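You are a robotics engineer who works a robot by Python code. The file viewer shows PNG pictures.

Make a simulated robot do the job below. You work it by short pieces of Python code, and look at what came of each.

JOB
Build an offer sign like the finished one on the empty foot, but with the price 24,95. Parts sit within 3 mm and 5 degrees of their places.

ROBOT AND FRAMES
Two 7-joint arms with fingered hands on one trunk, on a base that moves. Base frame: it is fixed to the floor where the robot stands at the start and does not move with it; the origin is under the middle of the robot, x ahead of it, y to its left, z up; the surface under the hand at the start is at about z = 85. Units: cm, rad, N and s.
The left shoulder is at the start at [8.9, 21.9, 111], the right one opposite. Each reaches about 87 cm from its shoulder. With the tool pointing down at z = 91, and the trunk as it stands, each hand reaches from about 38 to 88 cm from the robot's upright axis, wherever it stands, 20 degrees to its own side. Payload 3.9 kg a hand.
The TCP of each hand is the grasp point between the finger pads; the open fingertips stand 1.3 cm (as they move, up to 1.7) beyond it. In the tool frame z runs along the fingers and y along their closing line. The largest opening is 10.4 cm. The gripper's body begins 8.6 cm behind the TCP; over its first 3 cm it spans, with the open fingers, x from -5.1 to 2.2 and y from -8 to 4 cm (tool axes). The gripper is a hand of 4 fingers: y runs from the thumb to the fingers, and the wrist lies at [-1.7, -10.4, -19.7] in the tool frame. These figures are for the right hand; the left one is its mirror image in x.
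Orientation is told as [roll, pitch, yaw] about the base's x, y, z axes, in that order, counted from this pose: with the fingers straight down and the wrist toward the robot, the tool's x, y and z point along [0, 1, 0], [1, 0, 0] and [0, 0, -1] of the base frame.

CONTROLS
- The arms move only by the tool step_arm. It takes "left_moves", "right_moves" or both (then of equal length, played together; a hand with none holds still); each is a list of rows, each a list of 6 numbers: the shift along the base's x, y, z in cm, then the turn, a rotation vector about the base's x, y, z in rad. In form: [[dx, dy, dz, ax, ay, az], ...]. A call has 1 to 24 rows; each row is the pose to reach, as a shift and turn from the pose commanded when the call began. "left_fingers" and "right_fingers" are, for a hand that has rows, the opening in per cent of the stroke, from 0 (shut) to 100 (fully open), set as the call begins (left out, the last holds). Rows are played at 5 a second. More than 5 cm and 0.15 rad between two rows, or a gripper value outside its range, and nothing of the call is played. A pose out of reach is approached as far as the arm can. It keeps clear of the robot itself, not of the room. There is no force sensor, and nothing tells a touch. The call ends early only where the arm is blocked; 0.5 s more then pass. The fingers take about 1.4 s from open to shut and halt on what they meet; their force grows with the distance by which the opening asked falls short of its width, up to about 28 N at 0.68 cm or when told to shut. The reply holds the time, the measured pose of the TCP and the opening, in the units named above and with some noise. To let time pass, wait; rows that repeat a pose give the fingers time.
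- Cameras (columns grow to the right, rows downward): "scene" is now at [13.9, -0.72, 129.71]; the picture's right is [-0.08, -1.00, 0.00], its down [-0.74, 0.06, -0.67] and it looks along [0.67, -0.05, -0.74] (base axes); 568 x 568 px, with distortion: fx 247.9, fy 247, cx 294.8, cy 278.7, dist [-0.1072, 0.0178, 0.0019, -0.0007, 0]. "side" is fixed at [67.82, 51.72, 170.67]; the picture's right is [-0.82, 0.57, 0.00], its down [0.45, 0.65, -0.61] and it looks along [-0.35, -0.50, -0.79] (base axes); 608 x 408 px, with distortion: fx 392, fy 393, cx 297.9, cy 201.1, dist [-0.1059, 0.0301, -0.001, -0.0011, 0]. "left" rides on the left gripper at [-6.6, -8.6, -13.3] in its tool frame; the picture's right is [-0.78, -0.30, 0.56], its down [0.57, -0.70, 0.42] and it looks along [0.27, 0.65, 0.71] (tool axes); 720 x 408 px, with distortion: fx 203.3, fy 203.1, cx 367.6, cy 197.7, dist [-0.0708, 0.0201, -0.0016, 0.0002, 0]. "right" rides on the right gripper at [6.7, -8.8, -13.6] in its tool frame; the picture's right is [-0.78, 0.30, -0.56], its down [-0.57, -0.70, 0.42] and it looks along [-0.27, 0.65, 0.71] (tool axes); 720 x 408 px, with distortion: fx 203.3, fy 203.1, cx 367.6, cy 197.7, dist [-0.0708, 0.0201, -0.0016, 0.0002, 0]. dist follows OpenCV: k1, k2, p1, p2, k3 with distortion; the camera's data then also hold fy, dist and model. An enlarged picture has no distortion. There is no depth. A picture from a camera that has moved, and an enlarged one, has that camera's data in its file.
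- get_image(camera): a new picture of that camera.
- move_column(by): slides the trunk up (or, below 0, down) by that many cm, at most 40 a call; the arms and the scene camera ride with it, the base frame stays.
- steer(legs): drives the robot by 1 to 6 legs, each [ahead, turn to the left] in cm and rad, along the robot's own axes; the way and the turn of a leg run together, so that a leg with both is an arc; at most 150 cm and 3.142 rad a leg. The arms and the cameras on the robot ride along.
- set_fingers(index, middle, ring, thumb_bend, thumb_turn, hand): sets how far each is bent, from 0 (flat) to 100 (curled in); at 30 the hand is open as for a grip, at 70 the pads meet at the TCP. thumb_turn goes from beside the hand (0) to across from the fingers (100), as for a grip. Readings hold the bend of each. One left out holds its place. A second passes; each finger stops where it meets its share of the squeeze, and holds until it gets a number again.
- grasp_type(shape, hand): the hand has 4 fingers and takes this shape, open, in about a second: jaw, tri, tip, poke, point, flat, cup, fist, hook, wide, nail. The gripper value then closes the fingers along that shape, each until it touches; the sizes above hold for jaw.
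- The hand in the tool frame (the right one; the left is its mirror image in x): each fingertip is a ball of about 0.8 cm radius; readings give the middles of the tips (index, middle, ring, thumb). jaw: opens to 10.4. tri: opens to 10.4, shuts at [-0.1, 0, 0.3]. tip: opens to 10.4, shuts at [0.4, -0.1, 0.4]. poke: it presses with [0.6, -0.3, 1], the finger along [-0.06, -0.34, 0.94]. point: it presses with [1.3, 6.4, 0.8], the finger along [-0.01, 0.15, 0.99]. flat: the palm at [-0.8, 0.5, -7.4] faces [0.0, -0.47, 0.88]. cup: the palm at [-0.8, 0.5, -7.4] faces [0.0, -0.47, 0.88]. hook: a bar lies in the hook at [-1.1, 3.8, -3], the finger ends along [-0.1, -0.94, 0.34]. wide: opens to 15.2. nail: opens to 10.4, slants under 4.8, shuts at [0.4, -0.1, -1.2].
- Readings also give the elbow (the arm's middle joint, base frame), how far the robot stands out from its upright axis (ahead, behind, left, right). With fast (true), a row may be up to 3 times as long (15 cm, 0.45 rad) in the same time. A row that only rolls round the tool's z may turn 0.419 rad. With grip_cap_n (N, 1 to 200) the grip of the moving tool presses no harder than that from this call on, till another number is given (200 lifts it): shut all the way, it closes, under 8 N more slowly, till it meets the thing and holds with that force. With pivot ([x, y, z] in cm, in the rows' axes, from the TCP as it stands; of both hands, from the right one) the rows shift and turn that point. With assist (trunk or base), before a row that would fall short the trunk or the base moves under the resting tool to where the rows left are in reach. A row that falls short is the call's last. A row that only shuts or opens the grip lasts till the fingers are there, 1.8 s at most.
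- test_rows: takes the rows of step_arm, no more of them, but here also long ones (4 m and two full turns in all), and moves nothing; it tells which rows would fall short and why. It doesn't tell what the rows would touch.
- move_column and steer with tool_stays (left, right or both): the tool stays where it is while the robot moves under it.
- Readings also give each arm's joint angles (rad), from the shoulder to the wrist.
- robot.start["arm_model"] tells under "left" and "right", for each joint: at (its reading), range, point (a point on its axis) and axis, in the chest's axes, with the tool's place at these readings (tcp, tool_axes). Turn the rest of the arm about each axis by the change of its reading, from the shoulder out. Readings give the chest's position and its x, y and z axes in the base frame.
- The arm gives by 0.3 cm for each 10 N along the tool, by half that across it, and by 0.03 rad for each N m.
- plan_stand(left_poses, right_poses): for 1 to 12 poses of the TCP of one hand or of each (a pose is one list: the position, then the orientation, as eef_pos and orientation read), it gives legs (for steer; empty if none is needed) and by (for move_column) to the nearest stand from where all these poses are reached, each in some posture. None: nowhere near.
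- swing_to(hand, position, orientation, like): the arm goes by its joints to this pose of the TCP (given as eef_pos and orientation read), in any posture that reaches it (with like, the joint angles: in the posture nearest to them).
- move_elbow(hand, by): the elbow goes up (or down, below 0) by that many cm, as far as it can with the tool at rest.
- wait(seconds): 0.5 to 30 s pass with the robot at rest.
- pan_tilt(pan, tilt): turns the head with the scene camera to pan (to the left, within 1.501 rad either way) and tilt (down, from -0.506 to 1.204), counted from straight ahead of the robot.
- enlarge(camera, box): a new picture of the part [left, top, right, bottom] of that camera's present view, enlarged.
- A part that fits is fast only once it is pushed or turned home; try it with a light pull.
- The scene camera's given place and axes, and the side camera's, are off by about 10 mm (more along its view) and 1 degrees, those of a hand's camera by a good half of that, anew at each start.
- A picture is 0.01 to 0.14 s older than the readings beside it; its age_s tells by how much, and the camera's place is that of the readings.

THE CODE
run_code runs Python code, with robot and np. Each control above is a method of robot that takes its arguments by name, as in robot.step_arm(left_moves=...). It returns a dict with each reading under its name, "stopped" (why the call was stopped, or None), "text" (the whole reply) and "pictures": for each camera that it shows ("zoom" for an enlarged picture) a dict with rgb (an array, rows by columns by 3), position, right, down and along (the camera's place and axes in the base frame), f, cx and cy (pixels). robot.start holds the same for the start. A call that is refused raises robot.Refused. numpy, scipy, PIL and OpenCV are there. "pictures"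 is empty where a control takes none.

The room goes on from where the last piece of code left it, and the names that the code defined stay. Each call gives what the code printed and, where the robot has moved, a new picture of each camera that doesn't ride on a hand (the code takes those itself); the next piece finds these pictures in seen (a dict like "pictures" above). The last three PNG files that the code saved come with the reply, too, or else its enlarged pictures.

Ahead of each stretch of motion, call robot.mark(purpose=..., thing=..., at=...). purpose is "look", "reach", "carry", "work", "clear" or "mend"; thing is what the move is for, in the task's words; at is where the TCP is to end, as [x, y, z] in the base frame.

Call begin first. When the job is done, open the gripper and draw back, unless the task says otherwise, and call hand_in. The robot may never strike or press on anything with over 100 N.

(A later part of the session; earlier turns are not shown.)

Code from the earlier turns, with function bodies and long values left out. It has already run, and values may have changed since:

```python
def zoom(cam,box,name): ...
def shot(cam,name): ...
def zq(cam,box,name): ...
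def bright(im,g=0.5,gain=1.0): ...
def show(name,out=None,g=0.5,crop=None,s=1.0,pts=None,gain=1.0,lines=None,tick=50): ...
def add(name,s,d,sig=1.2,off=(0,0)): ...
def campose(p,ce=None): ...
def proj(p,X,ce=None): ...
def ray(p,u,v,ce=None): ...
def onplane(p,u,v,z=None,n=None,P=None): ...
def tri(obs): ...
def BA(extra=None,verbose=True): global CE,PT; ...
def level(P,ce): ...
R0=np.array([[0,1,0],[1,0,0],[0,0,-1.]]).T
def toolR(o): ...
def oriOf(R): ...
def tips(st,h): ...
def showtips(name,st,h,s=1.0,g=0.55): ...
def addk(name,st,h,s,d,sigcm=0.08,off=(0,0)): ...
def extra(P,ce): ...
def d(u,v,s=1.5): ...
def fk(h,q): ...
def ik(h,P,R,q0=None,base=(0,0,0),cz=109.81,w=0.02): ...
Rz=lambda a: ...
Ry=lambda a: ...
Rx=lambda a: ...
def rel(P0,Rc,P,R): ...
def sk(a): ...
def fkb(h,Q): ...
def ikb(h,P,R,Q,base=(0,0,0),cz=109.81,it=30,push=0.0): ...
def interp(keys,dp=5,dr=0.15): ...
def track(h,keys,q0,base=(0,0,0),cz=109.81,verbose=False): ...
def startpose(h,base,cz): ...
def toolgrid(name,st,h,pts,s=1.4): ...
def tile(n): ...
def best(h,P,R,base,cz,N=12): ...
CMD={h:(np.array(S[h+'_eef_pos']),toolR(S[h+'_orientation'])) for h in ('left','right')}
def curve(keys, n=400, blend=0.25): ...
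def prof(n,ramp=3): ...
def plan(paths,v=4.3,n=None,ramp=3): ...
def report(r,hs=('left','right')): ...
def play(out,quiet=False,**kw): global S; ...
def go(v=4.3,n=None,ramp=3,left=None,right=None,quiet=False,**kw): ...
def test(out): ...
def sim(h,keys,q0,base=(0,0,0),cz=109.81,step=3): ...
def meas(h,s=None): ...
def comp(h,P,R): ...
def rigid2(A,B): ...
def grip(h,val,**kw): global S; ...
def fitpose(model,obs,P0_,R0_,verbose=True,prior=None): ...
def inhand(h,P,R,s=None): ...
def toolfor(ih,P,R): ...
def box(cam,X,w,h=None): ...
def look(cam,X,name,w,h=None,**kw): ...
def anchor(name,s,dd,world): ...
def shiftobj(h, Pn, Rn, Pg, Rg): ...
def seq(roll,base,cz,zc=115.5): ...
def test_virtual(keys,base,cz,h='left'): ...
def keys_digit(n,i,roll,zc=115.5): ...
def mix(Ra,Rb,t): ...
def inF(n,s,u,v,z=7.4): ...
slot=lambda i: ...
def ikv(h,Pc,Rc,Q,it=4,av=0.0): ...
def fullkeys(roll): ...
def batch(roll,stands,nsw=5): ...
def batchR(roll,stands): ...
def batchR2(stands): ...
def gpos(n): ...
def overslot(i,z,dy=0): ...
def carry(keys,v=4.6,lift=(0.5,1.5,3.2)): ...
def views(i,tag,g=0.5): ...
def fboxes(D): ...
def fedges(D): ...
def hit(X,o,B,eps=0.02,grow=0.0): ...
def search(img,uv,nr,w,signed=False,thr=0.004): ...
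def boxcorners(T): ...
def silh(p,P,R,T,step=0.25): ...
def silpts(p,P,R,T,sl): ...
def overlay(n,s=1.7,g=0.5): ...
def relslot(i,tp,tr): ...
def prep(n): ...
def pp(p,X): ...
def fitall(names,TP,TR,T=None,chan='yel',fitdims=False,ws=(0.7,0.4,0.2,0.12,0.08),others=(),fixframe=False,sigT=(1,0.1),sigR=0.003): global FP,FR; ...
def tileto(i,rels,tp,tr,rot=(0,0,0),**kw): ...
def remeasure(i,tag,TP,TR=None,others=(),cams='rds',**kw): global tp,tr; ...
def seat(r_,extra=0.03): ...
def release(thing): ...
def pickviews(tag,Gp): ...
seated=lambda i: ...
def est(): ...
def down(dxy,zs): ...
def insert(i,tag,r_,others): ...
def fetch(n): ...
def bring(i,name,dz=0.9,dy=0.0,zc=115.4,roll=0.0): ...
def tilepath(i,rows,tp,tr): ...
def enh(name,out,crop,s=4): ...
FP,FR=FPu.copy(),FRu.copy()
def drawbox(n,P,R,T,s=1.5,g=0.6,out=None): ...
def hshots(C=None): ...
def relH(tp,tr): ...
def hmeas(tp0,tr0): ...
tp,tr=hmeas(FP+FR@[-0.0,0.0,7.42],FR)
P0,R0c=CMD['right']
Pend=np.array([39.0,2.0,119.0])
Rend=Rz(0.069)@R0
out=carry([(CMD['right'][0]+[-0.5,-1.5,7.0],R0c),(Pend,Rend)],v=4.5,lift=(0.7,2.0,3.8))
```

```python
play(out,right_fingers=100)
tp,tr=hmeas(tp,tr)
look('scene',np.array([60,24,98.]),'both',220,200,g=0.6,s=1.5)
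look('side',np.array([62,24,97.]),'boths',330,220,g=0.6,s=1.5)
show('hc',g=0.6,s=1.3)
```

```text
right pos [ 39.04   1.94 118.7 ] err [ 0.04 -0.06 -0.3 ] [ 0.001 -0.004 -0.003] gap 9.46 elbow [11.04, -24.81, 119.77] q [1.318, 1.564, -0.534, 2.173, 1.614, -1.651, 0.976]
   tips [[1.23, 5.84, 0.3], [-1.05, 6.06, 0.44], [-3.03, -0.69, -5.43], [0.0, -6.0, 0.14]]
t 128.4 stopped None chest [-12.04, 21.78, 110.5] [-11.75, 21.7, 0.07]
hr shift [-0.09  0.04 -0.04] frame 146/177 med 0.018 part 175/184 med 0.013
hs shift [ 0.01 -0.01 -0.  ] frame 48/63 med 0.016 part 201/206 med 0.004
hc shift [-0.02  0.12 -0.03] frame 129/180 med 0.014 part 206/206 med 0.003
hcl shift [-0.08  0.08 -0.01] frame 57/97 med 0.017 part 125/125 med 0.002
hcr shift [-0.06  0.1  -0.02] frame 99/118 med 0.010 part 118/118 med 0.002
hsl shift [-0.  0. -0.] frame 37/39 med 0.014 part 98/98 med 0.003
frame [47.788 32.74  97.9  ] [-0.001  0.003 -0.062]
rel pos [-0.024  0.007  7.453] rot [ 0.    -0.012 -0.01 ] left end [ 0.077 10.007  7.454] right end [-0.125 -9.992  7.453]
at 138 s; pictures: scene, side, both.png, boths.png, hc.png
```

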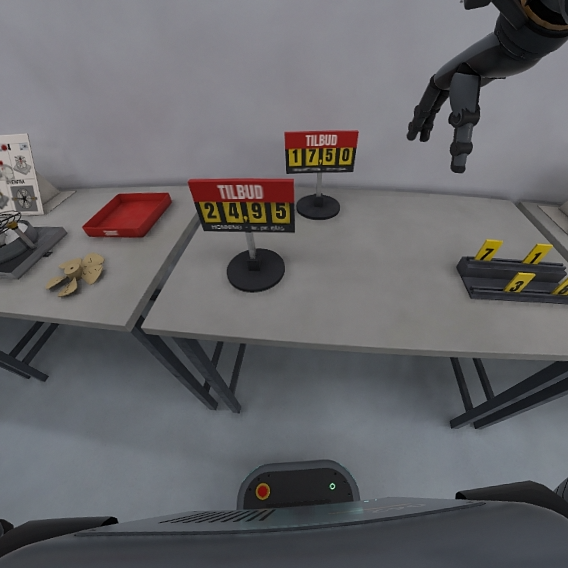

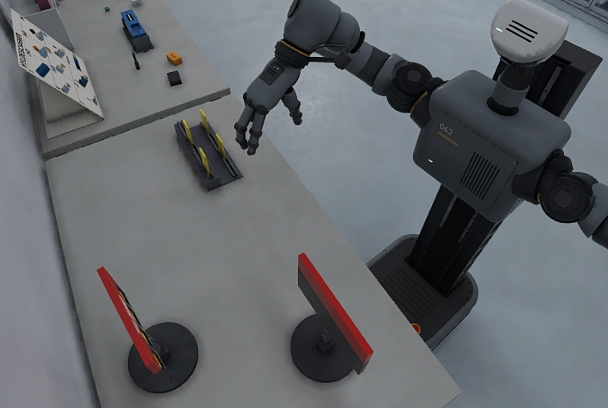

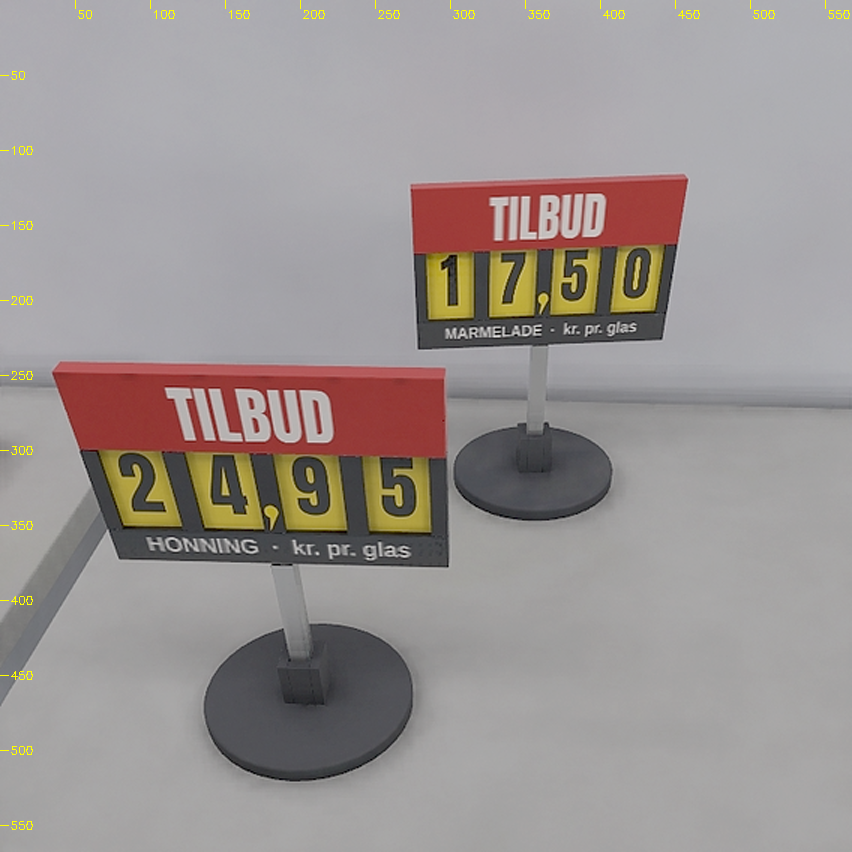

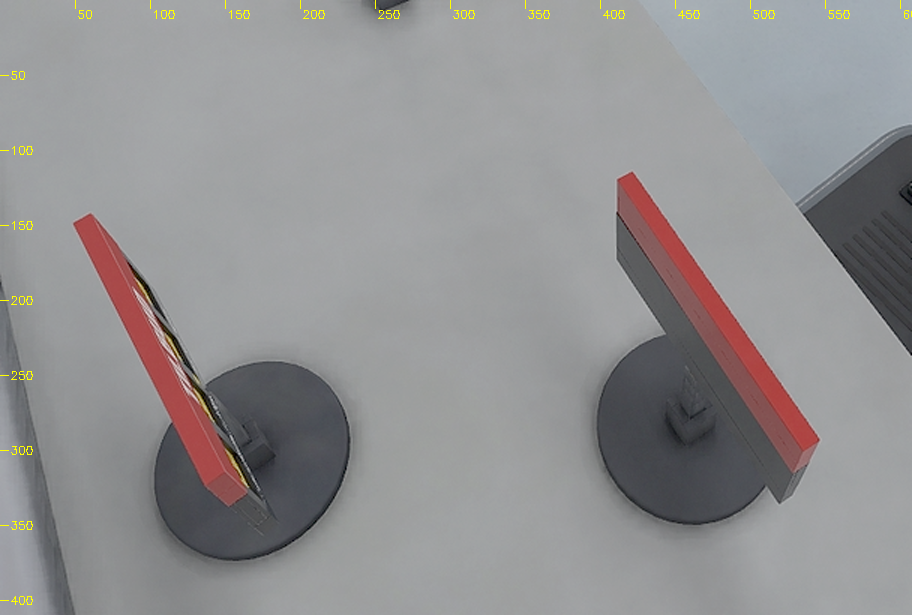

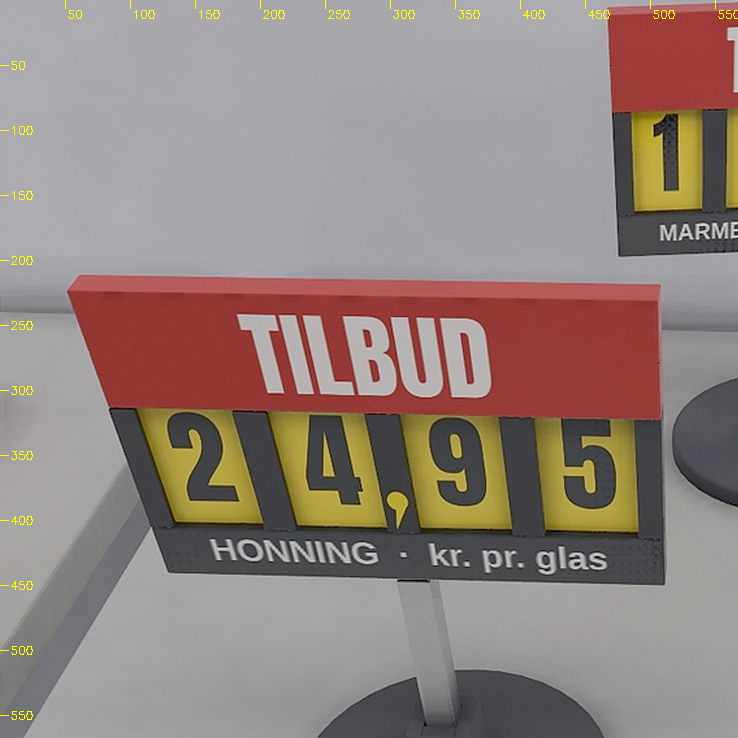

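```python
look('side',np.array([41,-32,90.]),'rack',130,110,g=0.6,s=1.2)
look('right',np.array([41,-32,90.]),'rackr',300,200,g=0.6,s=1.2)
look('side',FP+FR@[0,8,7],'joint',70,60,g=0.55,s=1.3)
```

```text
at 143 s; pictures: rack.png, rackr.png, joint.png
```

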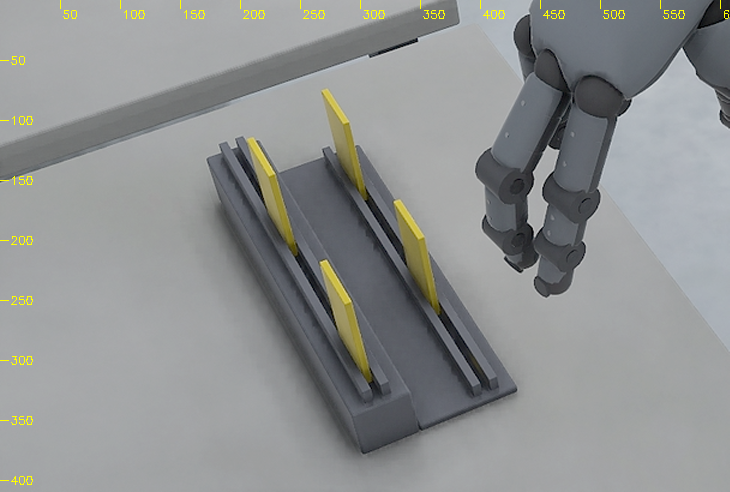

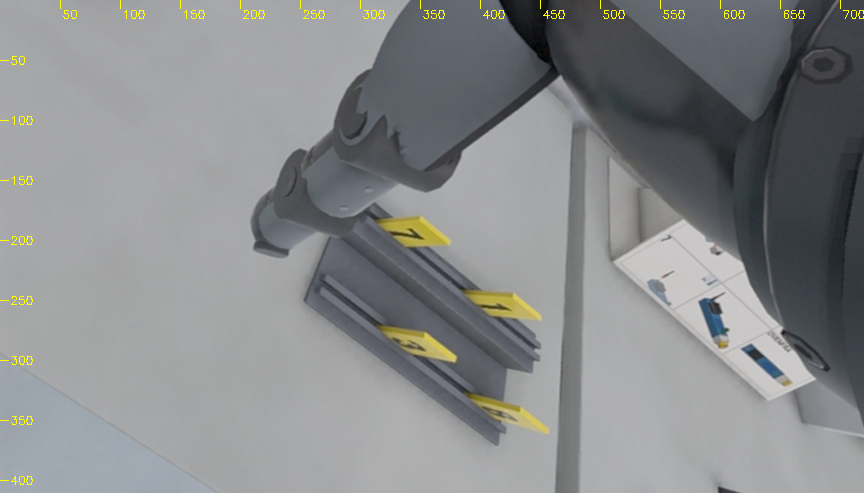

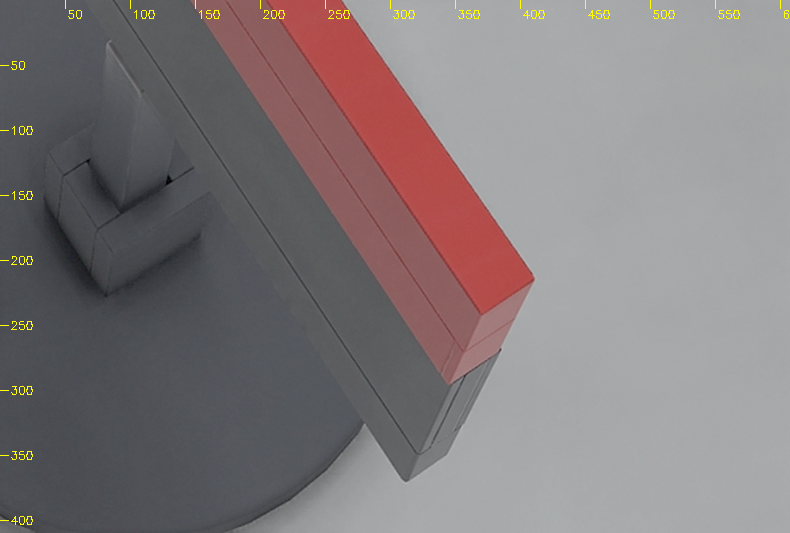

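Request:
hand_in()

```text
Handed in.
```

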